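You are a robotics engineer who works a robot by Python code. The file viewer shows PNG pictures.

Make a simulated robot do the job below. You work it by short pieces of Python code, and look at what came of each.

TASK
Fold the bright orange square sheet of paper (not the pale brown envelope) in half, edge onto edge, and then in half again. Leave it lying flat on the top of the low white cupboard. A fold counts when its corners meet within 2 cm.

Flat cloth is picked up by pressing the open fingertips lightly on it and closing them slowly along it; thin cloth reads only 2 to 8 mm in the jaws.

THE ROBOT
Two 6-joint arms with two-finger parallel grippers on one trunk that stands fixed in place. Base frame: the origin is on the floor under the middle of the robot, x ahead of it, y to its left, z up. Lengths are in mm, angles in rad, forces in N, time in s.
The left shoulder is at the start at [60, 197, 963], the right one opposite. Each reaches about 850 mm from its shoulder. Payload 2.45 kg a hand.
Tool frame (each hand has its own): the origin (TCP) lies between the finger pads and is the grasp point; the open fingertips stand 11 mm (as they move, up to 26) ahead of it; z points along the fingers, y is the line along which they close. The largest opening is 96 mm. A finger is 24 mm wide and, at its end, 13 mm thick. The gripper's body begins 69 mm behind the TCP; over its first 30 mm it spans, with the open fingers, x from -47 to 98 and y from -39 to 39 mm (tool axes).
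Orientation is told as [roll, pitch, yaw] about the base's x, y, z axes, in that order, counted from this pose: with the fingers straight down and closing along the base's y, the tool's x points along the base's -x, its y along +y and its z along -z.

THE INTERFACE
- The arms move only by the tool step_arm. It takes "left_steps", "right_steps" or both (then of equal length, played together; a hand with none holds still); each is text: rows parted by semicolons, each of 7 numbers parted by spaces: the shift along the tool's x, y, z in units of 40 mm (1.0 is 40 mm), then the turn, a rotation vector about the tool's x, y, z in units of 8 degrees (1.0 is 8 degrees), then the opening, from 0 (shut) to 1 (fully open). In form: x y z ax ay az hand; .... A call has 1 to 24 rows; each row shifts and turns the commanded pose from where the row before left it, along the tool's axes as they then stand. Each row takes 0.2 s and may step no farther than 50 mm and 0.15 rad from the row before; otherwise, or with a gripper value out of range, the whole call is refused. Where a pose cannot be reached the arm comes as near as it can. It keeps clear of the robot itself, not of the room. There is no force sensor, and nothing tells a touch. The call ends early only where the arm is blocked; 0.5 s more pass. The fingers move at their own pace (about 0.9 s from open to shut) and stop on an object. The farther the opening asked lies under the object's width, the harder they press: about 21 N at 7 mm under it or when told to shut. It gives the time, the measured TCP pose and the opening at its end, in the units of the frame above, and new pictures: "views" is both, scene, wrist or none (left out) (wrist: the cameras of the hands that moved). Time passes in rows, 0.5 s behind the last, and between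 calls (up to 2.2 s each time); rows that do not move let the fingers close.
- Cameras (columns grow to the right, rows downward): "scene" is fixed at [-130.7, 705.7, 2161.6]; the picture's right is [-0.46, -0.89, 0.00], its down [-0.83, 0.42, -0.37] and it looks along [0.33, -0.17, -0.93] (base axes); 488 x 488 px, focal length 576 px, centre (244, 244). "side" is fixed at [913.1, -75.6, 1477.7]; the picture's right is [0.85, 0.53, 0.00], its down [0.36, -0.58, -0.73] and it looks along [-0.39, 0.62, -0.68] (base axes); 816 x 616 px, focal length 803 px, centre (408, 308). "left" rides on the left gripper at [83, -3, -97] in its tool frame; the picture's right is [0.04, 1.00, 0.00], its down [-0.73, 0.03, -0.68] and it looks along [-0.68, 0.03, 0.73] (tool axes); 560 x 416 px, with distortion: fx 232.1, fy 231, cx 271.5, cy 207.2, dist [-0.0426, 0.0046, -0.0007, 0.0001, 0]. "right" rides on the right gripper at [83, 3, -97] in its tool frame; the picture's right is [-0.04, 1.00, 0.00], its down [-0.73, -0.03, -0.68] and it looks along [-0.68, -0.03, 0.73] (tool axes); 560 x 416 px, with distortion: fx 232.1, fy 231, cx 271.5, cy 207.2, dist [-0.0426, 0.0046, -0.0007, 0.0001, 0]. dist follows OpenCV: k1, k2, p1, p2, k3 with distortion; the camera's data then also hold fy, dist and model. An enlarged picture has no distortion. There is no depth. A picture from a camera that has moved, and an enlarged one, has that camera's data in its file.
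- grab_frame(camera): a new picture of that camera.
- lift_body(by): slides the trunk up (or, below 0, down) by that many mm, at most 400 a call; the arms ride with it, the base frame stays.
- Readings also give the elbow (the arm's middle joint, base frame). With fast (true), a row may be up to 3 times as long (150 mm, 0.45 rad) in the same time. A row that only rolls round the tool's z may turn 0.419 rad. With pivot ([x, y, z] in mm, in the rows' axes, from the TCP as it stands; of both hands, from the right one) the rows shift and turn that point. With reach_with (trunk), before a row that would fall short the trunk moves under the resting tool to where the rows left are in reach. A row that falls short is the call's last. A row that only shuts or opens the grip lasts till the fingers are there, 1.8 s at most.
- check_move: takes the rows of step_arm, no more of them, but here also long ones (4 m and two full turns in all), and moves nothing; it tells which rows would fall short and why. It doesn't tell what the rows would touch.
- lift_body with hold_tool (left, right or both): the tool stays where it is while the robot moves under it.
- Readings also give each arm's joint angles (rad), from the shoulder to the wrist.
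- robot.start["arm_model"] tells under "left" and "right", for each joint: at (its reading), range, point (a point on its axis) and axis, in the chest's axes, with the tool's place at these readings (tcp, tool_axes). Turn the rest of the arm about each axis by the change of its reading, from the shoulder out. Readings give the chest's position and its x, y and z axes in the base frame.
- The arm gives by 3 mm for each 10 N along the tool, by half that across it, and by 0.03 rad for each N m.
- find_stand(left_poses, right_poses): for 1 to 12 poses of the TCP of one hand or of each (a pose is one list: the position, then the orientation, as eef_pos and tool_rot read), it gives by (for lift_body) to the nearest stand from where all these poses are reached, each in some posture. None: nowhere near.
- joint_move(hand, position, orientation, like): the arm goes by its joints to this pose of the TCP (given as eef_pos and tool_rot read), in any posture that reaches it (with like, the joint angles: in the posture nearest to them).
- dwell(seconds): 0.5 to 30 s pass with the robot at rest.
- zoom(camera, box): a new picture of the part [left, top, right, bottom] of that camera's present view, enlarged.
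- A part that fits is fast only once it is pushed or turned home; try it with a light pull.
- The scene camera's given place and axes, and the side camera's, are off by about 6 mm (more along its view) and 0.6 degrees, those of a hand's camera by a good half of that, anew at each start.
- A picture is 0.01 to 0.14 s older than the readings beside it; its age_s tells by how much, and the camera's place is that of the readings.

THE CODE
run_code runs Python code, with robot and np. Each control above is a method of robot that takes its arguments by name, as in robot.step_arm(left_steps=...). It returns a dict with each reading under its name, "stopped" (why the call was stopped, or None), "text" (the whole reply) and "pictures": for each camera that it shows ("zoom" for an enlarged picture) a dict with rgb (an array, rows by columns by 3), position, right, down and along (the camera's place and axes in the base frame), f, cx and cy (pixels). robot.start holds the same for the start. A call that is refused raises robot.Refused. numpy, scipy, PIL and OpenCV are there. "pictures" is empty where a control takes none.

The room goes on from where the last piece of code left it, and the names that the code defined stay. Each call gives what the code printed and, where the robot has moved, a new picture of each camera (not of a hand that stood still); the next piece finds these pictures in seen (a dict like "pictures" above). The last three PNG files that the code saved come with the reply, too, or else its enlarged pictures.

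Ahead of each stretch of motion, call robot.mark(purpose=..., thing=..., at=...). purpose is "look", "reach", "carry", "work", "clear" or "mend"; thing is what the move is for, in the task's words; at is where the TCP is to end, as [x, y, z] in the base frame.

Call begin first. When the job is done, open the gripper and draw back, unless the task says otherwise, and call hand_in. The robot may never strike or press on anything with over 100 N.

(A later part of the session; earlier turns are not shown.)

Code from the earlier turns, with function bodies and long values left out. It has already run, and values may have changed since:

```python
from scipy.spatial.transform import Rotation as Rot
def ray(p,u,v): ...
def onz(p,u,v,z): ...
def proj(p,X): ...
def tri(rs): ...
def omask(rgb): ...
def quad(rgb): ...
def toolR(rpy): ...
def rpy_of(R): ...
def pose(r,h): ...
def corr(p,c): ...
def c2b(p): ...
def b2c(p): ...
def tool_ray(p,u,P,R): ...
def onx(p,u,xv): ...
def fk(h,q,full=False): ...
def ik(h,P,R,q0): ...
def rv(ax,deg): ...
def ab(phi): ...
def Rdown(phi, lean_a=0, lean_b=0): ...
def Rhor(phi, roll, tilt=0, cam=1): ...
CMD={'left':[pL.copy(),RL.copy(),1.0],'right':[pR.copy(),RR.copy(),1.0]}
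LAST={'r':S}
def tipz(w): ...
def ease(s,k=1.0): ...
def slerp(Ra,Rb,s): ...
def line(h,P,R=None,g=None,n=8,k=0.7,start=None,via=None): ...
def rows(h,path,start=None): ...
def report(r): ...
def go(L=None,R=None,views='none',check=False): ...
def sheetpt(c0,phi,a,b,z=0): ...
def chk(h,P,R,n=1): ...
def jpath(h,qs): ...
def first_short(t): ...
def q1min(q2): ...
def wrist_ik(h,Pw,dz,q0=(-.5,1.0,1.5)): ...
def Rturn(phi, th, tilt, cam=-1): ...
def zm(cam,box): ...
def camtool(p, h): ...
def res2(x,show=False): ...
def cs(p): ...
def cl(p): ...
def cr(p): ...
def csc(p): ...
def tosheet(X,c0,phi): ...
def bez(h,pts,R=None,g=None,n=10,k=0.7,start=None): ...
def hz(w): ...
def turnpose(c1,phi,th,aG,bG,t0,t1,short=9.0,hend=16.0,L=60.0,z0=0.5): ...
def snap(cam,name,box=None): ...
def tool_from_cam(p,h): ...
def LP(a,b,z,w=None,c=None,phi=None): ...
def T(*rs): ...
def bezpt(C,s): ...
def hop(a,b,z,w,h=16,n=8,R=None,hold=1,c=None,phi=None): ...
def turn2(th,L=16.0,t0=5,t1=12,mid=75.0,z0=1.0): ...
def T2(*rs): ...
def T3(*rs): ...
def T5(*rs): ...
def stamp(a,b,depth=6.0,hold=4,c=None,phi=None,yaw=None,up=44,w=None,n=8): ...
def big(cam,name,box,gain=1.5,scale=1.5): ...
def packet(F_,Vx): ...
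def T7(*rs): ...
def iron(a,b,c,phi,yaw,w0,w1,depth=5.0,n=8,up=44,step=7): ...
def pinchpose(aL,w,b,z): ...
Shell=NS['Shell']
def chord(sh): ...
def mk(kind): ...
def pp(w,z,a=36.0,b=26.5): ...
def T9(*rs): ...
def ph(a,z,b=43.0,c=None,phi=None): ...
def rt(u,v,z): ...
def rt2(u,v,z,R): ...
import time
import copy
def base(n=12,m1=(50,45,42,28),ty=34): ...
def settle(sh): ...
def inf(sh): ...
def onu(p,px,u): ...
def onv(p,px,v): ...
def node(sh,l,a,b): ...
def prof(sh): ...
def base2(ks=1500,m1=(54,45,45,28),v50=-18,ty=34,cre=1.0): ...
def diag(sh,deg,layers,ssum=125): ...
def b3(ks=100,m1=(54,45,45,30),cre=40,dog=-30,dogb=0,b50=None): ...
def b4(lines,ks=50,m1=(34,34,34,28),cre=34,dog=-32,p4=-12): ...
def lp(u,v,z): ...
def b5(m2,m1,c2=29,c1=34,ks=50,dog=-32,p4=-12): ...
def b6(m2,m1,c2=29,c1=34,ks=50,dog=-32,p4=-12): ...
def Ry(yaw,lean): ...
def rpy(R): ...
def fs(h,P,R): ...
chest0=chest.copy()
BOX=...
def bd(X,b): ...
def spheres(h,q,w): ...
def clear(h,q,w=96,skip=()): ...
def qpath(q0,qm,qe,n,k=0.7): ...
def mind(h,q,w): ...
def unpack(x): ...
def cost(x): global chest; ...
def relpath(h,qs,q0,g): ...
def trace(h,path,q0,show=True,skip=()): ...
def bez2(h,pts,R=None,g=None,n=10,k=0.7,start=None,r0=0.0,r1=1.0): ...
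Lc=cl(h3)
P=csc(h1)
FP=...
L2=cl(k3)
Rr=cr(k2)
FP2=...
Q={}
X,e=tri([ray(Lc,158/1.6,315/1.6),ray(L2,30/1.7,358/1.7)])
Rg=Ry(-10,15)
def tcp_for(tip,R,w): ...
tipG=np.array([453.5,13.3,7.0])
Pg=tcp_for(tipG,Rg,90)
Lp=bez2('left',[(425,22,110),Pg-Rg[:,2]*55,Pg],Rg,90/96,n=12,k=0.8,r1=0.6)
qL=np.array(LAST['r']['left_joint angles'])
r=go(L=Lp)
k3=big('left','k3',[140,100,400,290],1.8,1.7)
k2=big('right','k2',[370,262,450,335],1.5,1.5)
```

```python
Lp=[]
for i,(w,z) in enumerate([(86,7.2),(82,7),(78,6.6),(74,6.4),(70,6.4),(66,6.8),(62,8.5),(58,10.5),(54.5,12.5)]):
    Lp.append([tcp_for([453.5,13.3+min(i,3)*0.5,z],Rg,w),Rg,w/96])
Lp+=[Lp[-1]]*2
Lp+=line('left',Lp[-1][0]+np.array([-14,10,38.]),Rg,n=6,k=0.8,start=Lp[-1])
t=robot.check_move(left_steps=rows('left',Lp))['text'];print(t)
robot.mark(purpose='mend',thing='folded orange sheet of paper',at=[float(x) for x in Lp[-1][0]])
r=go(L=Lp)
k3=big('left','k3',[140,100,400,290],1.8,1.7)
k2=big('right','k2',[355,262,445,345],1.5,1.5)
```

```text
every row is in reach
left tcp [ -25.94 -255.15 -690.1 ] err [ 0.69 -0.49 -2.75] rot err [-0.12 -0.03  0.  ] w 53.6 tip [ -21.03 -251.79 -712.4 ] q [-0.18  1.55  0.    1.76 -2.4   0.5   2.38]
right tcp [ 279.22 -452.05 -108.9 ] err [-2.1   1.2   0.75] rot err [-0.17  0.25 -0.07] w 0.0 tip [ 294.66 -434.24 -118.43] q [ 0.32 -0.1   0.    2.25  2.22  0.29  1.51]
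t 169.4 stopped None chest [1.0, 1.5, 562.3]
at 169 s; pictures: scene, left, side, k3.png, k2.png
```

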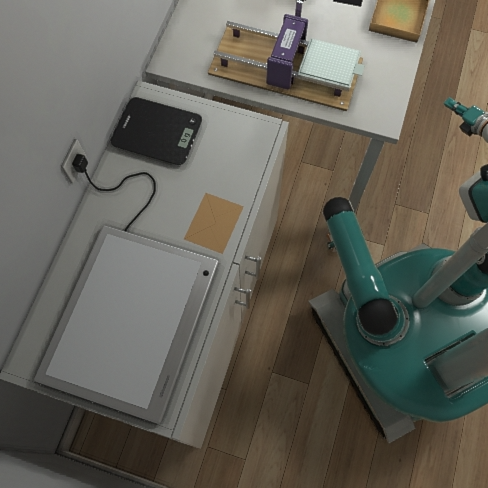

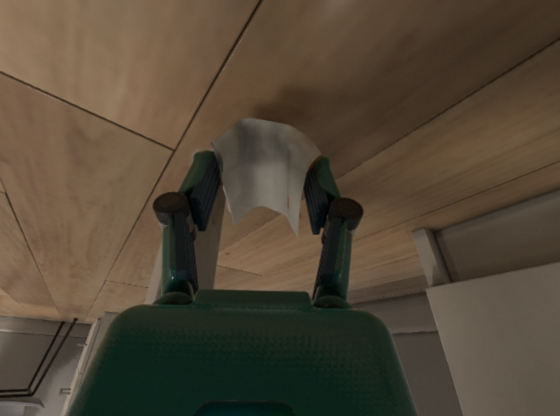

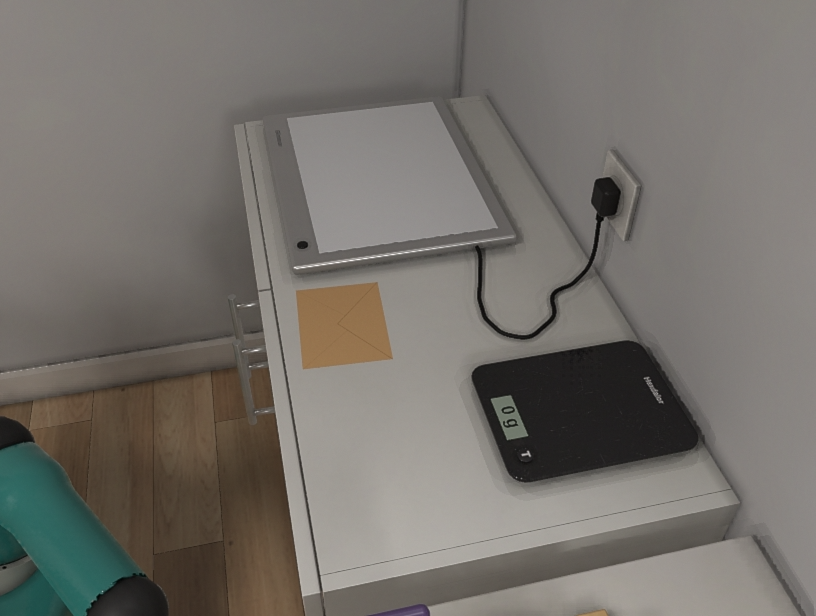

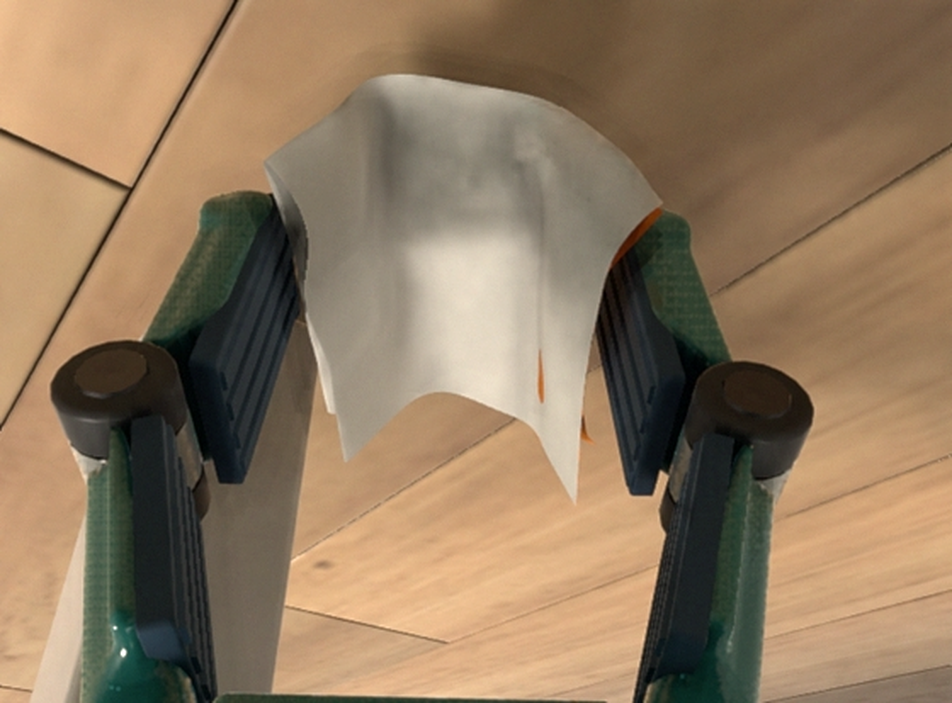

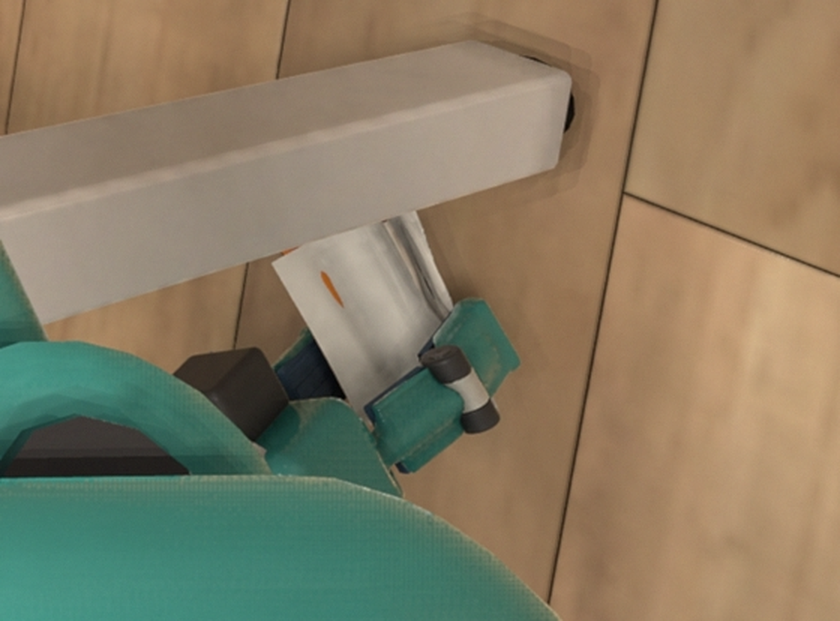

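```python
Lp=bez2('left',[(425,40,100),(400,62,150)],Ry(-10,12),n=10,k=0.9)
qL=np.array(LAST['r']['left_joint angles']);qsL=trace('left',Lp,qL,show=False)
for dz in (400,300,200,100,0):
    chest=chest0-[0,0,dz];print(clear('left',qsL[-1],55),end=' ')
chest=chest0-[0,0,400]
t=robot.check_move(left_steps=rows('left',Lp))['text'];print(t)
robot.mark(purpose='carry',thing='folded orange sheet of paper',at=[400.,62.,550.])
r=go(L=Lp)
m3=big('left','m3',[140,100,400,290],1.8,1.5)
im0=k3['rgb'].astype(float);im1=m3['rgb'].astype(float)
print('held check',np.abs(im0[80:220,210:330]-im1[80:220,210:330]).mean())
```

```text
(93, 'leg', 'body') (93, 'leg', 'body') (93, 'leg', 'body') (93, 'leg', 'body') (70, 'table', 'body') left hand would fall short: row 7, 8, 9, 10 (row 7: the arm would meet the robot's body; short by 7.0 mm and 0.0 rad; another posture of the arm reaches the last pose; with reach_with the robot looks for a place from which the rows are in reach)
left tcp [ -59.1  -252.73 -637.5 ] err [ 16.9    0.03 -27.5 ] rot err [ 0.36 -0.62 -0.1 ] w 53.6 tip [ -54.91 -249.85 -660.01] q [-0.17  1.38  0.    1.98 -2.4   0.51  2.39]
right tcp [ 279.22 -452.05 -108.9 ] err [-2.1   1.2   0.75] rot err [-0.17  0.25 -0.07] w 0.0 tip [ 294.66 -434.24 -118.43] q [ 0.32 -0.1   0.    2.25  2.22  0.29  1.51]
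t 171.3 stopped None chest [1.0, 1.5, 562.3]
held check 3.359781746031746
at 171 s; pictures: scene, left, side, m3.png
```

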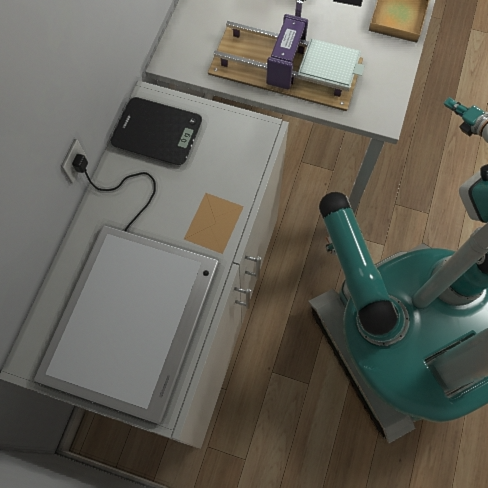

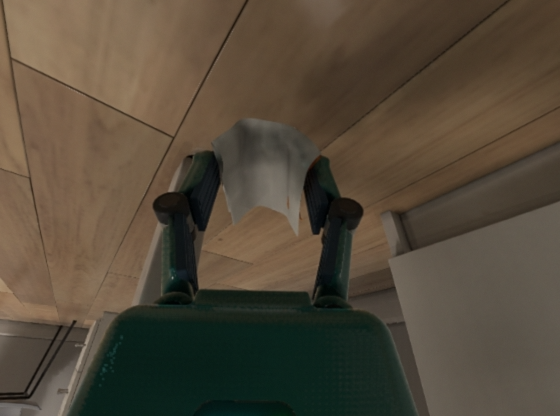

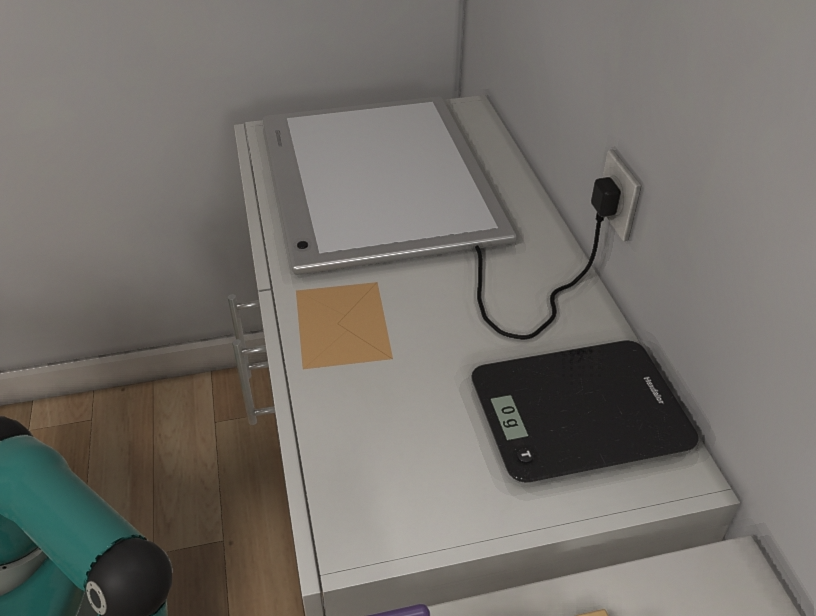

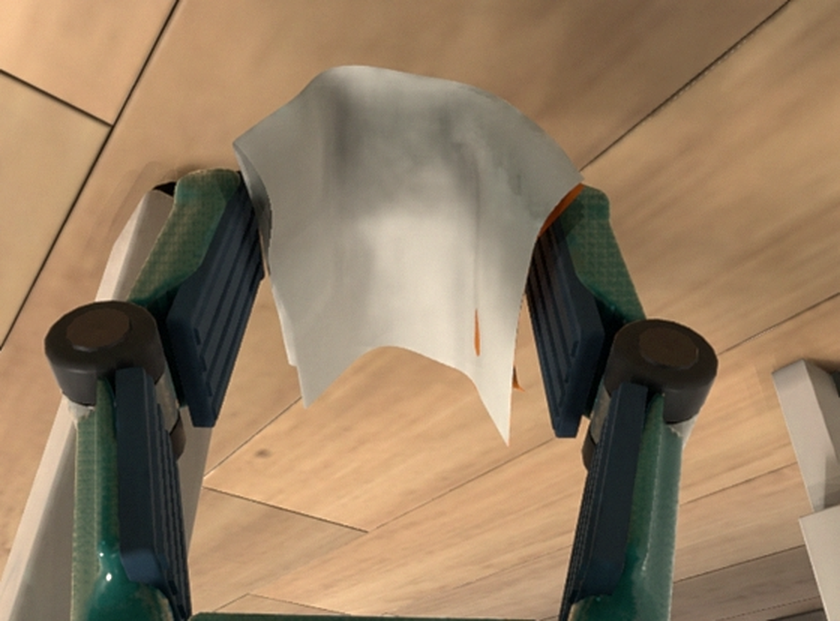

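```python
print(r['text'][:600])
p_,R_=pose(r,'left');CMD['left'][0]=p_+np.array([0,0,1.5]);CMD['left'][1]=R_
qL=np.array(r['left_joint angles']);cl_=[]
for dz in (400,300,200,100,50,0):
    chest=chest0-[0,0,dz];cl_.append(clear('left',qL,55))
print(cl_)
if min(c[0] for c in cl_)>40:
    robot.mark(purpose='carry',thing='folded orange sheet of paper',at=[412.,50.,523.])
    r=robot.lift_body(by=400);LAST['r']=r
    for h in CMD: CMD[h][0]=CMD[h][0]+np.array([0,0,400.])
    chest=chest0.copy();report(r)
    m3=big('left','m3',[140,100,400,290],1.8,1.5)
else: chest=chest0-[0,0,400]
```

```text
time: 171.3
left_eef_pos: [412.0, 50.1, 122.5]
left_tool_rot: [-0.001, -0.222, -0.176]
left_gripper_width: 53.6
left_joint angles: [-0.175, 1.379, 0.0, 1.979, -2.395, 0.511, 2.393]
left_elbow: [387.9, 152.1, 611.0]
left hand out of reach, approached as far as the arm can: row 7 (row 7: the arm would meet the robot's body; short by 6.0 mm and 0.0 rad)
right_eef_pos: [511.3, -329.8, 651.1]
right_tool_rot: [-1.141, 0.452, 1.842]
right_gripper_width: 0.0
right_joint angles: [0.316, -0.105, 0.0, 2.248, 2.22, 0.29, 1.51]
right_elbow: [61.5, -315.2, 879.2]
left joints allow a turn about the tool's z 
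[(76, 'leg', 'body'), (76, 'leg', 'body'), (76, 'leg', 'body'), (76, 'leg', 'body'), (75, 'table', 'arm'), (66, 'table', 'arm')]
left tcp [ -57.68 -252.03 -238.1 ] err [ 1.42  0.7  -2.1 ] rot err [0. 0. 0.] w 53.6 tip [ -53.49 -249.15 -260.61] q [-0.18  1.38  0.    1.98 -2.39  0.51  2.39]
right tcp [ 280.07 -452.05  289.6 ] err [-1.25  1.2  -0.75] rot err [-0.17  0.25 -0.07] w 0.0 tip [ 295.51 -434.25  280.07] q [ 0.32 -0.1   0.    2.25  2.21  0.29  1.52]
t 176.7 stopped None chest [-0.5, -1.8, 960.5]
at 177 s; pictures: scene, right, left, side, m3.png
```

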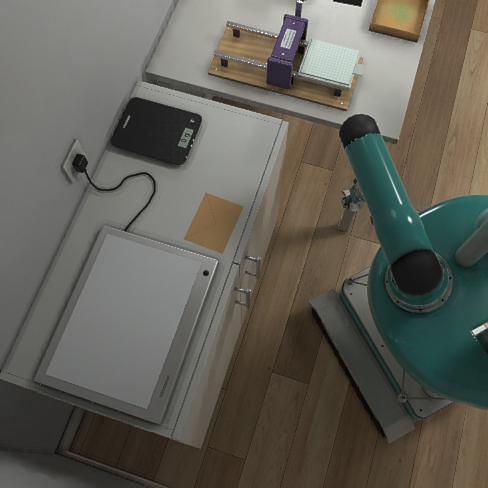

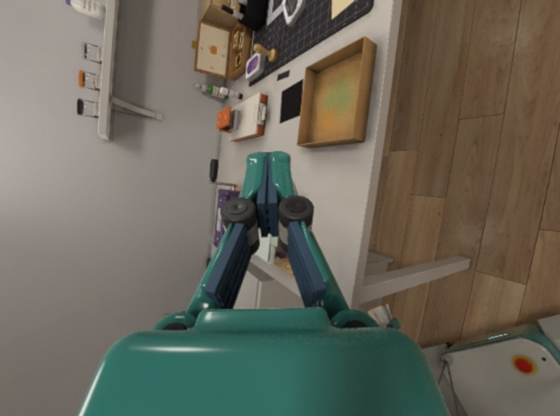

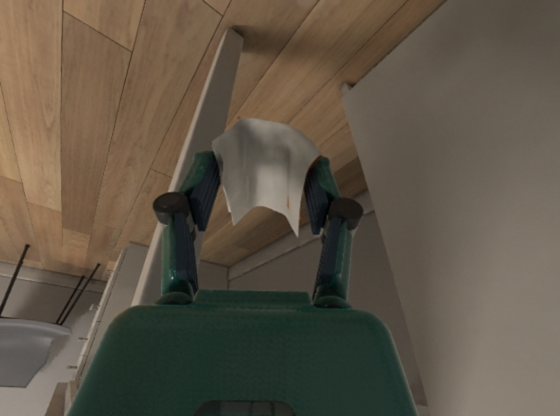

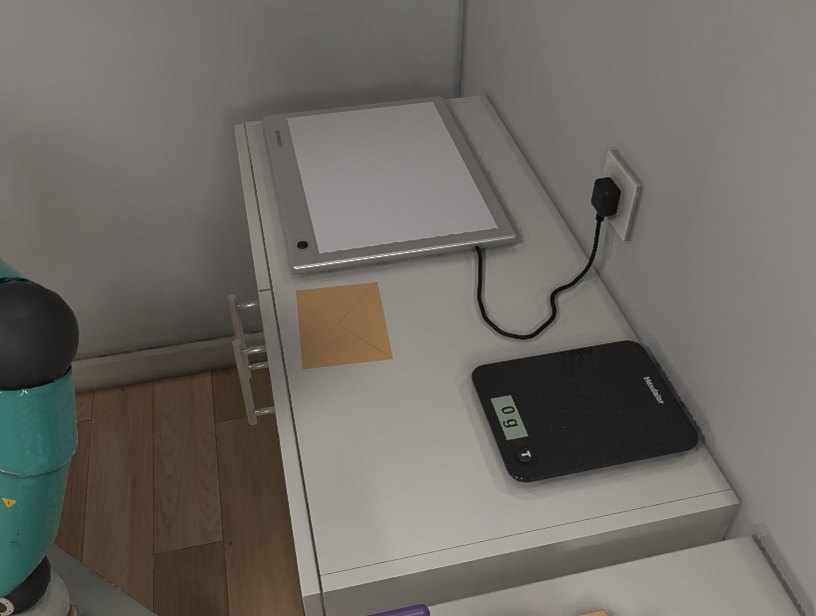

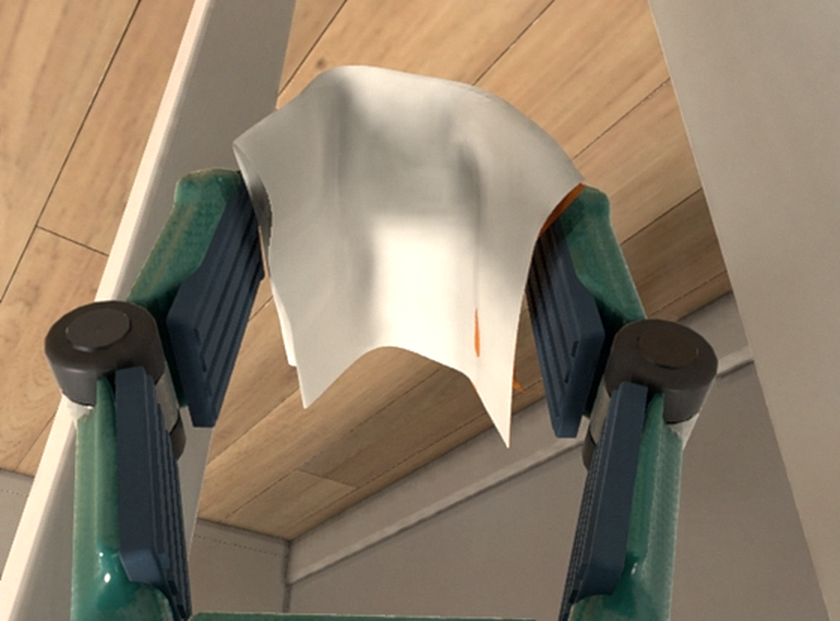

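```python
def Ustate(ks=50):
    return b6((48,42,28,14),(45,42,38,30),30,36,ks)
def rests(sh,b):
    out=[]
    for l in (3,2,1,0):
        k=np.where(sh.alongA&(abs(sh.Hb-b)<1)&(sh.Hl==l))[0];k=k[np.argsort(sh.Ha[k])]
        out.append(np.round(-np.degrees(sh.th0[k]*sh.msign[k])).astype(int).tolist())
    return out
def nodes(sh,l,As,Bs): return np.array([node(sh,l,a,b) for a in As for b in Bs])
def unbend(sh,clampA,pushA,pushB,zend,n=6):
    sh=copy.deepcopy(sh);sh.X[:,2]+=60
    lo=nodes(sh,0,clampA,(25,37.5,50));hi=nodes(sh,3,clampA,(25,37.5,50));pu=nodes(sh,3,pushA,pushB)
    z0=sh.X[np.r_[lo,hi],2].copy();zt=np.r_[np.full(len(lo),60.),np.full(len(hi),62.4)]
    for t in (0.5,1): sh.step((np.r_[lo,hi],z0+(zt-z0)*t),2)
    zp=sh.X[pu,2].copy()
    for t in np.linspace(0,1,n+1)[1:]:
        sh.step((np.r_[lo,hi,pu],np.r_[zt,zp+(62.4+zend-zp)*t]),3)
    print('  pressed tips z',[round(sh.X[node(sh,3,a,0),2]-62.4) for a in (0,25,50,75)],'mid',[round(sh.X[node(sh,3,a,37.5),2]-62.4) for a in (50,75)])
    sh.X[:,2]-=sh.X[:,2].min()
    for _ in range(4): sh.solve()
    return sh
t0=time.time();U0=Ustate();print(inf(U0))
for clampA,pushA,pushB,ze in [((0,12.5,25,37.5),(12.5,25),(12.5,62.5),-7),((0,12.5,25,37.5),(12.5,25),(12.5,62.5),-10),((0,12.5,25,37.5),(25,37.5),(12.5,62.5),-8),((37.5,50,62.5,75),(37.5,50),(12.5,62.5),-8)]:
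    sh=unbend(U0,clampA,pushA,pushB,ze);print(clampA,pushA,ze,inf(sh));print('   b25',rests(sh,25));print('   b50',rests(sh,50));print('   b37',rests(sh,37.5),time.time()-t0)
```

```text
corners z [11. 14. 19. 23.] d 12 rear 2 20 max 23 reard 19 vertex 14 mean 7.6
Traceback (most recent call last):
  File "code137", line 24, in <module>
    sh=unbend(U0,clampA,pushA,pushB,ze);print(clampA,pushA,ze,inf(sh));print('   b25',rests(sh,25));print('   b50',rests(sh,50));print('   b37',rests(sh,37.5),time.time()-t0)
  File "code137", line 14, in unbend
    for t in (0.5,1): sh.step((np.r_[lo,hi],z0+(zt-z0)*t),2)
                      ~~~~~~~^^^^^^^^^^^^^^^^^^^^^^^^^^^^^^^
ValueError: too many values to unpack (expected 4)
at 177 s; pictures: none, as the robot has not moved
```

```python
def unbend(sh,clampA,pushA,pushB,zend,n=6):
    sh=copy.deepcopy(sh);sh.X[:,2]+=60
    lo=nodes(sh,0,clampA,(25,37.5,50));hi=nodes(sh,3,clampA,(25,37.5,50));pu=nodes(sh,3,pushA,pushB)
    z0=sh.X[hi,2].copy()
    for t in (0.5,1): sh.step([(lo,2,60.,-1),(hi,2,z0+(62.2-z0)*t,1)],2)
    zp=sh.X[pu,2].copy()
    for t in np.linspace(0,1,n+1)[1:]:
        sh.step([(lo,2,60.,-1),(hi,2,62.2,1),(pu,2,zp+(62.4+zend-zp)*t,1)],3)
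    print('  pressed tips z',[round(sh.X[node(sh,3,a,0),2]-62.4) for a in (0,25,50,75)],'mid',[round(sh.X[node(sh,3,a,37.5),2]-62.4) for a in (0,50,75)])
    sh.X[:,2]-=sh.X[:,2].min()
    for _ in range(4): sh.solve()
    return sh
t0=time.time()
for clampA,pushA,pushB,ze in [((0,12.5,25,37.5),(12.5,25),(12.5,62.5),-7),((0,12.5,25,37.5),(12.5,25),(12.5,62.5),-10),((0,12.5,25,37.5),(25,37.5),(12.5,62.5),-8),((37.5,50,62.5,75),(37.5,50),(12.5,62.5),-8)]:
    sh=unbend(U0,clampA,pushA,pushB,ze);print(clampA,pushA,ze,inf(sh));print('   b25',rests(sh,25));print('   b50',rests(sh,50));print('   b37',rests(sh,37.5),time.time()-t0)
```

```text
pressed tips z [-6, -4, 3, 7] mid [-1, 1, 3]
(0, 12.5, 25, 37.5) (12.5, 25) -7 corners z [11. 14. 19. 23.] d 12 rear 1 20 max 23 reard 19 vertex 14 mean 7.6
   b25 [[36, 44, 45, 45, 45, 45], [36, 42, 42, 42, 42, 42], [36, 38, 38, 38, 38, 38], [34, 30, 30, 30, 30, 30]]
   b50 [[30, 42, 48, 48, 48, 48], [30, 42, 42, 42, 42, 42], [30, 28, 28, 28, 28, 28], [30, 14, 14, 14, 14, 14]]
   b37 [[0, 0, 0, 0, 0, 0], [0, 0, 0, 0, 0, 0], [0, 0, 0, 0, 0, 0], [0, 0, 0, 0, 0, 0]] 0.4499192237854004
  pressed tips z [-9, -8, 0, 3] mid [-1, 1, 2]
(0, 12.5, 25, 37.5) (12.5, 25) -10 corners z [11. 14. 19. 24.] d 13 rear 1 20 max 24 reard 19 vertex 13 mean 7.6
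   b25 [[36, 38, 45, 45, 45, 45], [36, 41, 42, 42, 42, 42], [36, 36, 38, 38, 38, 38], [27, 27, 30, 30, 30, 30]]
   b50 [[30, 35, 48, 48, 48, 48], [30, 37, 42, 42, 42, 42], [30, 28, 28, 28, 28, 28], [23, 14, 14, 14, 14, 14]]
   b37 [[0, 0, 0, 0, 0, 0], [0, 0, 0, 0, 0, 0], [0, 0, 0, 0, 0, 0], [0, 0, 0, 0, 0, 0]] 0.982990026473999
  pressed tips z [-3, -5, -5, -5] mid [0, -3, -6]
(0, 12.5, 25, 37.5) (25, 37.5) -8 corners z [11. 14. 19. 23.] d 12 rear 2 20 max 23 reard 19 vertex 14 mean 7.6
   b25 [[36, 45, 45, 45, 45, 45], [36, 42, 42, 42, 42, 42], [36, 38, 38, 38, 38, 38], [36, 30, 30, 30, 30, 30]]
   b50 [[30, 48, 47, 47, 48, 48], [30, 42, 42, 42, 42, 42], [30, 28, 28, 28, 28, 28], [30, 14, 14, 14, 14, 14]]
   b37 [[0, 0, 0, 0, 0, 0], [0, 0, 0, 0, 0, 0], [0, 0, 0, 0, 0, 0], [0, 0, 0, 0, 0, 0]] 1.5008008480072021
  pressed tips z [-9, -5, -5, 0] mid [-9, -1, 0]
(37.5, 50, 62.5, 75) (37.5, 50) -8 corners z [11. 14. 19. 23.] d 12 rear 2 20 max 23 reard 19 vertex 14 mean 7.6
   b25 [[36, 45, 45, 45, 45, 45], [36, 42, 42, 42, 42, 42], [36, 38, 38, 38, 38, 38], [36, 30, 30, 30, 30, 30]]
   b50 [[30, 48, 47, 47, 48, 48], [30, 42, 42, 42, 42, 42], [30, 28, 28, 28, 28, 28], [30, 14, 14, 14, 14, 14]]
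   b37 [[0, 0, 0, 0, 0, 0], [0, 0, 0, 0, 0, 0], [0, 0, 0, 0, 0, 0], [0, 0, 0, 0, 0, 0]] 1.9416661262512207
at 177 s; pictures: none, as the robot has not moved
```

```python
import scipy.sparse as sp
class Shell3(Shell):
    kc=600.;table=True
    def normals(s,X):
        n=np.cross(X[s.F[:,1]]-X[s.F[:,0]],X[s.F[:,2]]-X[s.F[:,0]])*s.fs[:,None]
        N=np.zeros_like(X)
        for k in range(3): np.add.at(N,s.F[:,k],n)
        return N/np.maximum(np.linalg.norm(N,axis=1),1e-9)[:,None]
    def prep(s):
        X=s.X0;s.fs=np.sign(np.cross(X[s.F[:,1]]-X[s.F[:,0]],X[s.F[:,2]]-X[s.F[:,0]])[:,2]);s.N=s.normals(s.X);return s
    def rj(s,X,pins=None,jac=True):
        R=[];Js=[];N=len(X)*3
        def add(r,ids,g):
            R.append(r)
            if jac:
                k=ids.shape[1];Js.append(sp.csr_matrix((g.ravel(),(np.repeat(np.arange(len(r)),3*k),(ids[:,:,None]*3+np.arange(3)).ravel())),shape=(len(r),N)))
        d=X[s.E[:,1]]-X[s.E[:,0]];l=np.linalg.norm(d,axis=1);u=d/l[:,None];k=np.sqrt(s.ks)
        add(k*(l-s.l0),s.E,k*np.stack([-u,u],1))
        th,g=s.ang(X);k=np.sqrt(s.D*s.wH);add(k*(th-s.th0),s.H,g*k[:,None,None])
        k=np.sqrt(s.kc);nn=s.N[s.P[:,0]];gap=np.sum((X[s.P[:,1]]-X[s.P[:,0]])*nn,1)-s.tP;on=gap<0;ez=np.array([0,0,1.])
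        add(k*gap*on,s.P,k*on[:,None,None]*np.stack([-nn,nn],1))
        on=(X[:,2]<0)&s.table;add(k*X[:,2]*on,np.arange(len(X))[:,None],k*on[:,None,None]*ez)
        for ids,ee,val,uni in (pins or []):
            ee=np.eye(3)[ee] if np.isscalar(ee) else np.array(ee,float)
            dv=X[ids]@ee-val;on=np.ones(len(ids)) if not uni else (dv*uni>0)*1.
            add(k*dv*on,ids[:,None],k*on[:,None,None]*ee)
        r=np.concatenate(R);E=.5*r@r+s.m@X[:,2]
        return (E,r,sp.vstack(Js).tocsr()) if jac else E
    def relax(s,pins=None,k=4,it=60,plastic=True):
        for _ in range(k):
            s.N=s.normals(s.X);s.solve(it,pins)
            if plastic and s.yieldup()<0.01 and _>0: break
def to3(sh,ks=None):
    q=copy.deepcopy(sh);q.__class__=Shell3
    if ks: q.ks=ks
    return q.prep()
def unbend(sh,clampA,pushA,pushB,zend,n=6,show=True):
    sh=copy.deepcopy(sh);sh.X[:,2]+=60
    lo=nodes(sh,0,clampA,(25,37.5,50));hi=nodes(sh,3,clampA,(25,37.5,50));pu=nodes(sh,3,pushA,pushB)
    z0=sh.X[hi,2].copy()
    for t in (0.5,1): sh.relax([(lo,2,60.,-1),(hi,2,z0+(61.8-z0)*t,1)],2)
    zp=sh.X[pu,2].copy()
    for t in np.linspace(0,1,n+1)[1:]:
        sh.relax([(lo,2,60.,-1),(hi,2,61.8,1),(pu,2,zp+(62.4+zend-zp)*t,1)],4)
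    if show: print('  pressed tips z',[round(sh.X[node(sh,3,a,0),2]-62.4) for a in (0,25,50,75)],'mid',[round(sh.X[node(sh,3,a,37.5),2]-62.4) for a in (0,50,75)])
    sh.X[:,2]-=sh.X[:,2].min();sh.relax(None,5,200,False)
    return sh
t0=time.time()
for ks in (50,300):
  U3=to3(U0,ks);U3.relax(None,3,200,False);print('ks',ks,inf(U3))
  for clampA,pushA,pushB,ze in [((0,12.5,25,37.5),(12.5,25),(12.5,62.5),-8),((0,12.5,25,37.5),(25,37.5),(12.5,62.5),-8),((0,12.5,25,37.5),(25,37.5),(12.5,62.5),-11),((0,12.5,25,37.5,50,62.5,75),(12.5,25),(12.5,62.5),-9)]:
    sh=unbend(U3,clampA,pushA,pushB,ze);print(clampA,pushA,ze,inf(sh));print('   b25',rests(sh,25));print('   b50',rests(sh,50),round(time.time()-t0))
```

```text
ks 50 corners z [11. 15. 20. 24.] d 13 rear 1 21 max 24 reard 20 vertex 14 mean 7.9
  pressed tips z [-14, -11, -4, -1] mid [-2, 1, 2]
(0, 12.5, 25, 37.5) (12.5, 25) -8 corners z [ 8. 11. 22. 28.] d 21 rear 0 25 max 28 reard 25 vertex 9 mean 8.5
   b25 [[10, 10, 24, 24, 45, 45], [11, 11, 28, 28, 42, 42], [10, 10, 27, 27, 38, 38], [5, 5, 23, 22, 30, 30]]
   b50 [[9, 9, 31, 31, 48, 48], [10, 10, 27, 27, 42, 42], [9, 9, 27, 27, 28, 28], [4, 3, 14, 14, 14, 14]] 7
  pressed tips z [-8, -11, -9, -8] mid [-1, -1, -2]
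(0, 12.5, 25, 37.5) (25, 37.5) -8 corners z [ 7. 10. 18. 25.] d 18 rear 0 23 max 25 reard 22 vertex 11 mean 7.8
   b25 [[22, 22, 18, 18, 45, 45], [24, 24, 19, 19, 42, 42], [19, 19, 18, 18, 38, 38], [15, 15, 12, 13, 30, 30]]
   b50 [[27, 27, 16, 16, 48, 48], [26, 26, 17, 17, 42, 42], [21, 21, 16, 16, 28, 28], [15, 14, 12, 11, 14, 14]] 13
  pressed tips z [-11, -15, -13, -10] mid [-1, -1, -1]
(0, 12.5, 25, 37.5) (25, 37.5) -11 corners z [ 5.  9. 21. 28.] d 23 rear -0 26 max 28 reard 26 vertex 8 mean 8.4
   b25 [[12, 12, 11, 11, 45, 45], [16, 16, 13, 13, 42, 42], [11, 11, 12, 12, 38, 38], [3, 1, 3, 5, 30, 30]]
   b50 [[18, 18, 6, 5, 39, 39], [18, 18, 10, 10, 39, 39], [13, 13, 10, 10, 28, 28], [6, 6, 3, 2, 14, 14]] 20
  pressed tips z [-15, -12, -3, 0] mid [-2, 0, 0]
(0, 12.5, 25, 37.5, 50, 62.5, 75) (12.5, 25) -9 corners z [ 7. 10. 22. 29.] d 23 rear 0 27 max 29 reard 27 vertex 8 mean 8.8
   b25 [[7, 7, 22, 22, 43, 43], [8, 8, 24, 24, 42, 42], [7, 7, 24, 24, 38, 38], [1, 1, 20, 20, 30, 30]]
   b50 [[5, 5, 29, 28, 48, 48], [7, 7, 25, 25, 41, 41], [5, 5, 25, 25, 28, 28], [0, -1, 14, 14, 14, 14]] 28
ks 300 corners z [11. 14. 18. 20.] d 10 rear 0 18 max 20 reard 19 vertex 12 mean 6.5
  pressed tips z [-14, -12, -7, -6] mid [-2, 0, -1]
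(0, 12.5, 25, 37.5) (12.5, 25) -8 corners z [ 5.  9. 25. 31.] d 26 rear -0 28 max 31 reard 28 vertex 6 mean 8.5
   b25 [[7, 7, 21, 21, 45, 45], [7, 7, 22, 22, 42, 42], [6, 6, 21, 21, 38, 38], [3, 3, 19, 19, 30, 30]]
   b50 [[7, 7, 25, 25, 48, 48], [7, 7, 22, 22, 42, 42], [6, 6, 22, 21, 28, 28], [2, 2, 14, 14, 14, 14]] 33
  pressed tips z [-8, -12, -10, -9] mid [-1, -1, -2]
(0, 12.5, 25, 37.5) (25, 37.5) -8 corners z [ 5.  8. 20. 26.] d 21 rear -0 24 max 26 reard 24 vertex 7 mean 7.4
   b25 [[18, 18, 12, 12, 45, 45], [19, 19, 14, 14, 42, 42], [14, 14, 13, 13, 38, 38], [8, 8, 9, 9, 30, 30]]
   b50 [[22, 22, 11, 11, 44, 44], [22, 22, 12, 12, 39, 39], [16, 16, 11, 12, 28, 28], [12, 12, 7, 7, 14, 14]] 40
  pressed tips z [-13, -17, -15, -14] mid [-1, 0, 0]
(0, 12.5, 25, 37.5) (25, 37.5) -11 corners z [ 4.  8. 24. 31.] d 28 rear -0 28 max 31 reard 29 vertex 5 mean 8.9
   b25 [[4, 4, -1, -1, 35, 35], [8, 8, 6, 6, 39, 39], [5, 5, 5, 5, 38, 38], [-9, -10, 0, 0, 30, 30]]
   b50 [[10, 11, -9, -9, 25, 26], [10, 10, 0, 0, 30, 30], [6, 6, 3, 3, 28, 28], [1, 1, -3, -4, 14, 14]] 46
  pressed tips z [-16, -14, -7, -4] mid [-2, 0, 0]
(0, 12.5, 25, 37.5, 50, 62.5, 75) (12.5, 25) -9 corners z [ 5.  8. 25. 33.] d 29 rear -0 29 max 33 reard 30 vertex 5 mean 9.1
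   b25 [[3, 3, 16, 16, 32, 32], [3, 3, 17, 17, 33, 33], [1, 1, 16, 16, 32, 32], [-2, -2, 14, 14, 29, 29]]
   b50 [[3, 3, 20, 20, 38, 38], [3, 3, 17, 17, 31, 31], [1, 1, 17, 17, 26, 26], [-2, -2, 12, 12, 14, 14]] 50
at 177 s; pictures: none, as the robot has not moved
```

```python
def both(sh,As,Bs,ls=(2,3)): return np.unique(np.concatenate([nodes(sh,l,As,Bs) for l in ls]))
def drop(sh):
    # put it back on the table, bottom flap down
    ids=np.where(np.isin(sh.layer,(0,1)))[0];A_=sh.X[ids]-sh.X[ids].mean(0);B_=sh.X0[ids]-sh.X0[ids].mean(0)
    Rm=Rot.align_vectors(B_,A_)[0].as_matrix();sh.X=(sh.X-sh.X[ids].mean(0))@Rm.T+sh.X0[ids].mean(0);sh.X[:,2]-=sh.X[:,2].min()
    sh.relax(None,5,200,False);return sh
def opS(sh,ang=95,a0=25,gripB=(50,62.5,75),pushB=(37.5,50,62.5),n=7):
    sh=copy.deepcopy(sh);As=(a0,a0+12.5,a0+25)
    lo=nodes(sh,2,As,gripB);hi=nodes(sh,3,As,gripB)
    A_=sh.X[hi]-sh.X[hi].mean(0);B_=sh.X0[hi]-sh.X0[hi].mean(0)
    Rm=Rot.align_vectors(B_,A_)[0].as_matrix();sh.X=(sh.X-sh.X[hi].mean(0))@Rm.T+sh.X0[hi].mean(0);sh.X[:,2]+=100-sh.X[hi,2].mean()
    bot=nodes(sh,1,(25,37.5,50),gripB);ref=np.array([node(sh,3,a0,b) for b in gripB])
    grip=[(lo,2,99.6,-1),(hi,2,100.2,1),(ref,0,a0,0),(ref[-1:],1,gripB[-1],0),(bot,2,86.5,1)]
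    sh.relax(grip,3)
    pu=both(sh,(0,12.5) if a0>13 else (0,),pushB,(3,))
    for t in np.linspace(0,1,n+1)[1:]:
        r_=np.radians(ang*t);nn=np.array([-np.sin(r_),0,np.cos(r_)])
        sh.relax(grip+[(pu,nn,nn@[a0,0,100.4],1)],3)
    for t in (0.6,0.3):
        r_=np.radians(ang*t);nn=np.array([-np.sin(r_),0,np.cos(r_)]);sh.relax(grip+[(pu,nn,nn@[a0,0,100.4],1)],2)
    sh.relax(grip,2);sh.relax(grip[:4],2)
    return drop(sh)
def restsA(sh,a,ls=(3,2)):
    out=[]
    for l in ls:
        k=np.where(sh.alongB&(abs(sh.Ha-a)<1)&(sh.Hl==l))[0];k=k[np.argsort(sh.Hb[k])]
        out.append(np.round(np.degrees(sh.th0[k]*sh.msign[k])).astype(int).tolist())
    return out
def flat(sh,a0,a1,b0=-1,b1=80,h=2.4):
    sh=copy.deepcopy(sh);ids=sh.sel(a0,a1,b0,b1);z0=sh.X[ids,2].max()
    for f in (0.25,0.5,0.75,1): sh.relax([(ids,2,z0+(h-z0)*f,1)],3)
    for f in (0.5,0): sh.relax([(ids,2,z0+(h-z0)*f,1)],2)
    sh.relax(None,4,200,False);return sh
t0=time.time()
clean=Shell(n=12,D=330,ty=34,t=.8);diag(clean,32,(0,1));clean.solve()
ST={'clean':to3(clean,100),'U':to3(U0,100)};ST['U'].relax(None,3,200,False)
ST['unb']=unbend(ST['U'],(0,12.5,25,37.5),(25,37.5),(12.5,62.5),-11,show=False)
for k,s0 in ST.items():
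    s1=opS(s0);print(k,inf(s0),'\n  S   ',inf(s1),restsA(s1,25))
    s2=flat(s1,-1,13);print('  crease pressed',inf(s2))
    s3=flat(s2,-1,80);print('  all pressed',inf(s3),round(time.time()-t0))
```

```text
clean corners z [ 4.  7. 28. 38.] d 36 rear -0 35 max 38 reard 36 vertex 1 mean 10.7 
  S    corners z [ 3.  6.  8. 16.] d 13 rear -0 14 max 17 reard 15 vertex 1 mean 6.7 [[0, 0, 26, 26, 54, 54], [0, 0, 26, 26, 59, 59]]
  crease pressed corners z [ 3.  6.  8. 16.] d 13 rear -0 14 max 17 reard 15 vertex 1 mean 6.7
  all pressed corners z [ 3.  6.  8. 17.] d 14 rear -0 15 max 18 reard 16 vertex 2 mean 6.7 14
U corners z [11. 14. 20. 22.] d 11 rear 1 20 max 22 reard 19 vertex 13 mean 7.2 
  S    corners z [11. 14. 20. 23.] d 12 rear 1 19 max 23 reard 18 vertex 12 mean 7.3 [[0, 0, 17, 17, 54, 54], [0, 0, 13, 13, 56, 56]]
  crease pressed corners z [11. 14. 20. 23.] d 12 rear 1 19 max 23 reard 18 vertex 12 mean 7.3
  all pressed corners z [11. 14. 20. 21.] d 11 rear 1 19 max 21 reard 18 vertex 11 mean 7.2 22
unb corners z [ 4.  8. 21. 29.] d 25 rear -0 27 max 29 reard 27 vertex 7 mean 8.5 
  S    corners z [ 4.  8.  9. 16.] d 13 rear -0 16 max 17 reard 16 vertex 4 mean 6.4 [[0, 0, 24, 24, 54, 54], [0, 0, 23, 23, 56, 56]]
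  crease pressed corners z [ 4.  8.  9. 16.] d 13 rear -0 16 max 17 reard 16 vertex 4 mean 6.4
  all pressed corners z [ 4.  8. 10. 17.] d 14 rear -0 16 max 17 reard 17 vertex 5 mean 6.5 27
at 177 s; pictures: none, as the robot has not moved
```

```python
def opD(sh,ang=90,a0=25,Bs=(12.5,62.5),n=7):
    # top flap's strip held upright against two die fingers, outer part wiped over them; done in the strip's frame
    sh=copy.deepcopy(sh);As=tuple(np.arange(0,a0+1,12.5))
    lo=nodes(sh,2,As[1:],Bs);hi=nodes(sh,3,As,Bs)
    A_=sh.X[hi]-sh.X[hi].mean(0);B_=sh.X0[hi]-sh.X0[hi].mean(0)
    Rm=Rot.align_vectors(B_,A_)[0].as_matrix();sh.X=(sh.X-sh.X[hi].mean(0))@Rm.T+sh.X0[hi].mean(0);sh.X[:,2]+=150-sh.X[hi,2].mean()
    ref=nodes(sh,3,(a0,),Bs);bot=nodes(sh,1,(12.5,25,37.5),Bs)
    grip=[(lo,2,149.6,-1),(hi,2,150.4,1),(ref,0,a0,0),(ref[-1:],1,sh.X[ref[-1],1],0)]
    m0=sh.m.copy();sh.m=sh.m*0
    def bp(t):
        r_=np.radians(t);nn=np.array([np.sin(r_),0,np.cos(r_)]);return [(bot,nn,nn@[0,0,149],1)]
    for t in (30,50,70,90): sh.relax(grip+bp(t),2)
    pu=nodes(sh,3,(a0+12.5,a0+25),Bs)
    def pp(t):
        r_=np.radians(t);nn=np.array([np.sin(r_),0,np.cos(r_)]);return [(pu,nn,nn@[a0,0,150.4],1)]
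    for t in np.linspace(0,1,n+1)[1:]: sh.relax(grip+bp(90)+pp(ang*t),3)
    for t in (0.7,0.4): sh.relax(grip+bp(90)+pp(ang*t),2)
    for t in (70,50): sh.relax(grip+bp(t),2)
    sh.relax(grip[2:],3);sh.m=m0
    return drop(sh)
def grid(sh,l): return np.round(sh.X[np.array([[node(sh,l,a,b) for a in np.arange(0,76,12.5)] for b in (0,25,50,75)]),2]).astype(int).tolist()
t0=time.time()
for k,s0 in ST.items():
  for Bs in ((12.5,62.5),):
    s1=opD(s0,Bs=Bs);print(k,inf(s0),'\n  D   ',inf(s1),restsA(s1,25),grid(s1,3))
    s2=flat(s1,-1,13);print('  crease pressed',inf(s2),grid(s2,3))
    s3=flat(s2,-1,80);print('  all pressed',inf(s3),grid(s3,3),round(time.time()-t0))
```

```text
clean corners z [ 4.  7. 28. 38.] d 36 rear -0 35 max 38 reard 36 vertex 1 mean 10.7 
  D    corners z [ 3.  8.  9. 16.] d 15 rear -0 16 max 18 reard 16 vertex 2 mean 8.2 [[43, 43, 28, 27, 47, 47], [38, 38, 28, 28, 50, 50]] [[2, 10, 17, 17, 17, 17, 16], [2, 10, 18, 18, 18, 17, 17], [2, 10, 18, 18, 18, 18, 18], [2, 10, 18, 17, 16, 16, 16]]
  crease pressed corners z [ 3.  6.  8. 14.] d 12 rear -0 15 max 17 reard 15 vertex 2 mean 7.4 [[0, 8, 15, 15, 15, 14, 14], [1, 9, 16, 16, 16, 16, 15], [1, 9, 17, 17, 17, 17, 16], [2, 9, 17, 16, 15, 15, 15]]
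  all pressed corners z [ 3.  6.  8. 16.] d 14 rear -0 16 max 18 reard 16 vertex 2 mean 7.4 [[1, 8, 15, 15, 15, 15, 16], [1, 9, 16, 16, 16, 17, 17], [2, 9, 16, 17, 17, 17, 18], [2, 9, 16, 16, 16, 16, 16]] 9
U corners z [11. 14. 20. 22.] d 11 rear 1 20 max 22 reard 19 vertex 13 mean 7.2 
  D    corners z [ 9. 12. 22. 32.] d 23 rear 0 27 max 32 reard 27 vertex 9 mean 9.4 [[42, 42, 26, 26, 45, 45], [36, 35, 27, 27, 46, 46]] [[9, 17, 23, 24, 27, 29, 32], [2, 7, 11, 12, 14, 16, 19], [2, 8, 12, 12, 14, 16, 17], [9, 16, 21, 22, 23, 25, 27]]
  crease pressed corners z [10. 13. 19. 24.] d 15 rear 1 21 max 24 reard 20 vertex 11 mean 7.8 [[11, 17, 21, 21, 22, 23, 24], [2, 5, 7, 7, 8, 9, 10], [2, 6, 8, 8, 8, 9, 10], [11, 16, 20, 20, 19, 20, 21]]
  all pressed corners z [10. 13. 19. 23.] d 14 rear 1 20 max 23 reard 20 vertex 10 mean 7.7 [[11, 16, 20, 20, 21, 22, 23], [2, 5, 7, 7, 8, 9, 10], [2, 6, 8, 8, 9, 9, 10], [10, 16, 19, 19, 19, 19, 20]] 17
unb corners z [ 4.  8. 21. 29.] d 25 rear -0 27 max 29 reard 27 vertex 7 mean 8.5 
  D    corners z [ 4.  8.  9. 17.] d 15 rear -0 17 max 19 reard 17 vertex 4 mean 7.8 [[43, 43, 28, 28, 46, 46], [37, 37, 28, 28, 47, 47]] [[2, 10, 18, 18, 18, 18, 17], [2, 10, 17, 17, 15, 14, 13], [3, 11, 18, 18, 17, 15, 14], [4, 13, 19, 19, 18, 18, 17]]
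  crease pressed corners z [ 3.  7.  8. 15.] d 13 rear -0 16 max 18 reard 16 vertex 4 mean 7.0 [[1, 8, 16, 16, 16, 16, 15], [1, 9, 16, 15, 13, 12, 11], [2, 10, 17, 17, 15, 14, 13], [4, 12, 18, 18, 17, 17, 16]]
  all pressed corners z [ 3.  7.  8. 16.] d 14 rear -0 16 max 18 reard 17 vertex 5 mean 7.0 [[1, 9, 16, 16, 17, 17, 16], [1, 9, 15, 15, 14, 13, 12], [2, 10, 16, 16, 15, 14, 13], [5, 12, 18, 18, 17, 17, 16]] 29
at 177 s; pictures: none, as the robot has not moved
```

```python
def opTR(sh,delta=6,Bs=(12.5,25,50,62.5),As=(25,37.5),n=6,show=False):
    sh=copy.deepcopy(sh);hi=nodes(sh,3,As,Bs);z0=sh.X[hi,2].copy()
    for f in (0.33,0.66,1): sh.relax([(hi,2,z0+(2.2-z0)*f,1)],2)
    hold=both(sh,(62.5,75),(25,37.5,50),(0,1));XH=sh.X[hold].copy();XT=sh.X[hi].copy()
    def pins(d): return [(hi,2,2.2,1),(hold,0,XH[:,0],0),(hold,1,XH[:,1],0),(hold,2,XH[:,2],0),(hi,0,XT[:,0]-d,0),(hi[:1],1,XT[:1,1],0)]
    for f in np.linspace(0,1,n+1)[1:]: sh.relax(pins(delta*f),3)
    if show: print('   held',grid(sh,3))
    sh.relax([(hi,2,2.2,1)],2)
    for z in (8,16): sh.relax([(hi,2,z,1)],2)
    sh.relax(None,4,200,False);return sh
def mkU(r1,r2,ks=100,p4=-20):
    m1=[min(x,r1) for x in (45,42,38,28)];m2=[min(x,r2) for x in (48,42,28,14)]
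    sh=to3(b6(m2,m1,min(30,r2),min(36,r1),ks,p4=p4));sh.relax(None,3,200,False);return sh
t0=time.time()
for r1,r2 in ((0,0),(10,10),(20,20),(34,34),(34,0),(0,34)):
    s0=mkU(r1,r2);s1=opTR(s0,7,show=(r1+r2==0));print((r1,r2),inf(s0),'\n  TR  ',inf(s1),restsA(s1,12.5),restsA(s1,25))
    s3=flat(s1,-1,80);print('  all pressed',inf(s3),round(time.time()-t0))
```

```text
held [[0, 7, 3, 3, 4, 7, 9], [0, 5, 2, 2, 4, 6, 9], [2, 5, 2, 2, 4, 8, 11], [4, 6, 3, 4, 6, 10, 13]]
(0, 0) corners z [ 3.  6. 22. 31.] d 29 rear -0 30 max 33 reard 30 vertex 3 mean 9.6 
  TR   corners z [ 3.  6. 19. 27.] d 25 rear -0 27 max 29 reard 27 vertex 3 mean 8.9 [[23, 7, 7, 0, 12, 12], [0, 0, 0, 0, 12, 12]] [[0, 0, 0, 0, -20, -20], [0, 0, 0, 0, -20, -20]]
  all pressed corners z [ 3.  6. 19. 27.] d 25 rear -0 27 max 29 reard 27 vertex 3 mean 8.9 10
(10, 10) corners z [ 2.  5. 20. 29.] d 28 rear -0 28 max 29 reard 29 vertex 6 mean 8.9 
  TR   corners z [ 2.  5.  9. 14.] d 12 rear -0 17 max 17 reard 17 vertex 7 mean 6.0 [[40, 34, 34, 30, 30, 15], [0, 0, 0, 0, 12, 16]] [[0, 0, 0, 0, -20, -20], [0, 0, 0, 0, -20, -20]]
  all pressed corners z [ 2.  5.  9. 14.] d 12 rear -0 17 max 17 reard 17 vertex 7 mean 6.0 17
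(20, 20) corners z [ 5.  8. 16. 24.] d 19 rear -0 22 max 24 reard 22 vertex 8 mean 7.6 
  TR   corners z [ 4.  8. 15. 22.] d 18 rear -0 20 max 22 reard 20 vertex 9 mean 7.3 [[0, 0, 0, 0, 12, 12], [0, 0, 0, 0, 12, 12]] [[0, 0, 0, 0, -20, -20], [0, 0, 0, 0, -20, -20]]
  all pressed corners z [ 4.  8. 15. 22.] d 18 rear -0 20 max 22 reard 20 vertex 9 mean 7.3 22
(34, 34) corners z [ 9. 13. 17. 20.] d 11 rear 1 18 max 20 reard 17 vertex 12 mean 6.8 
  TR   corners z [ 9. 13. 17. 20.] d 11 rear 1 18 max 20 reard 17 vertex 12 mean 6.8 [[0, 0, 0, 0, 12, 12], [0, 0, 0, 0, 12, 12]] [[0, 0, 0, 0, -20, -20], [0, 0, 0, 0, -20, -20]]
  all pressed corners z [ 9. 13. 17. 20.] d 11 rear 1 18 max 20 reard 17 vertex 12 mean 6.8 30
(34, 0) corners z [ 9. 14. 18. 26.] d 16 rear -0 18 max 26 reard 18 vertex 5 mean 8.1 
  TR   corners z [ 9. 14. 18. 26.] d 16 rear -0 18 max 26 reard 18 vertex 5 mean 8.1 [[0, 0, 0, 0, 12, 12], [0, 0, 0, 0, 12, 12]] [[0, 0, 0, 0, -20, -20], [0, 0, 0, 0, -20, -20]]
  all pressed corners z [ 9. 14. 18. 26.] d 16 rear -0 18 max 26 reard 18 vertex 5 mean 8.1 37
(0, 34) corners z [ 1.  4. 12. 21.] d 21 rear 0 23 max 23 reard 23 vertex 10 mean 7.1 
  TR   corners z [ 0.  3.  7. 13.] d 13 rear 1 17 max 17 reard 17 vertex 10 mean 5.4 [[23, 28, 28, 26, 26, 24], [0, 0, 0, 0, 12, 25]] [[0, 0, 0, 0, -20, -20], [0, 0, 0, 0, -20, -20]]
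  all pressed corners z [ 0.  3.  7. 13.] d 13 rear 1 17 max 17 reard 17 vertex 10 mean 5.4 44
at 177 s; pictures: none, as the robot has not moved
```

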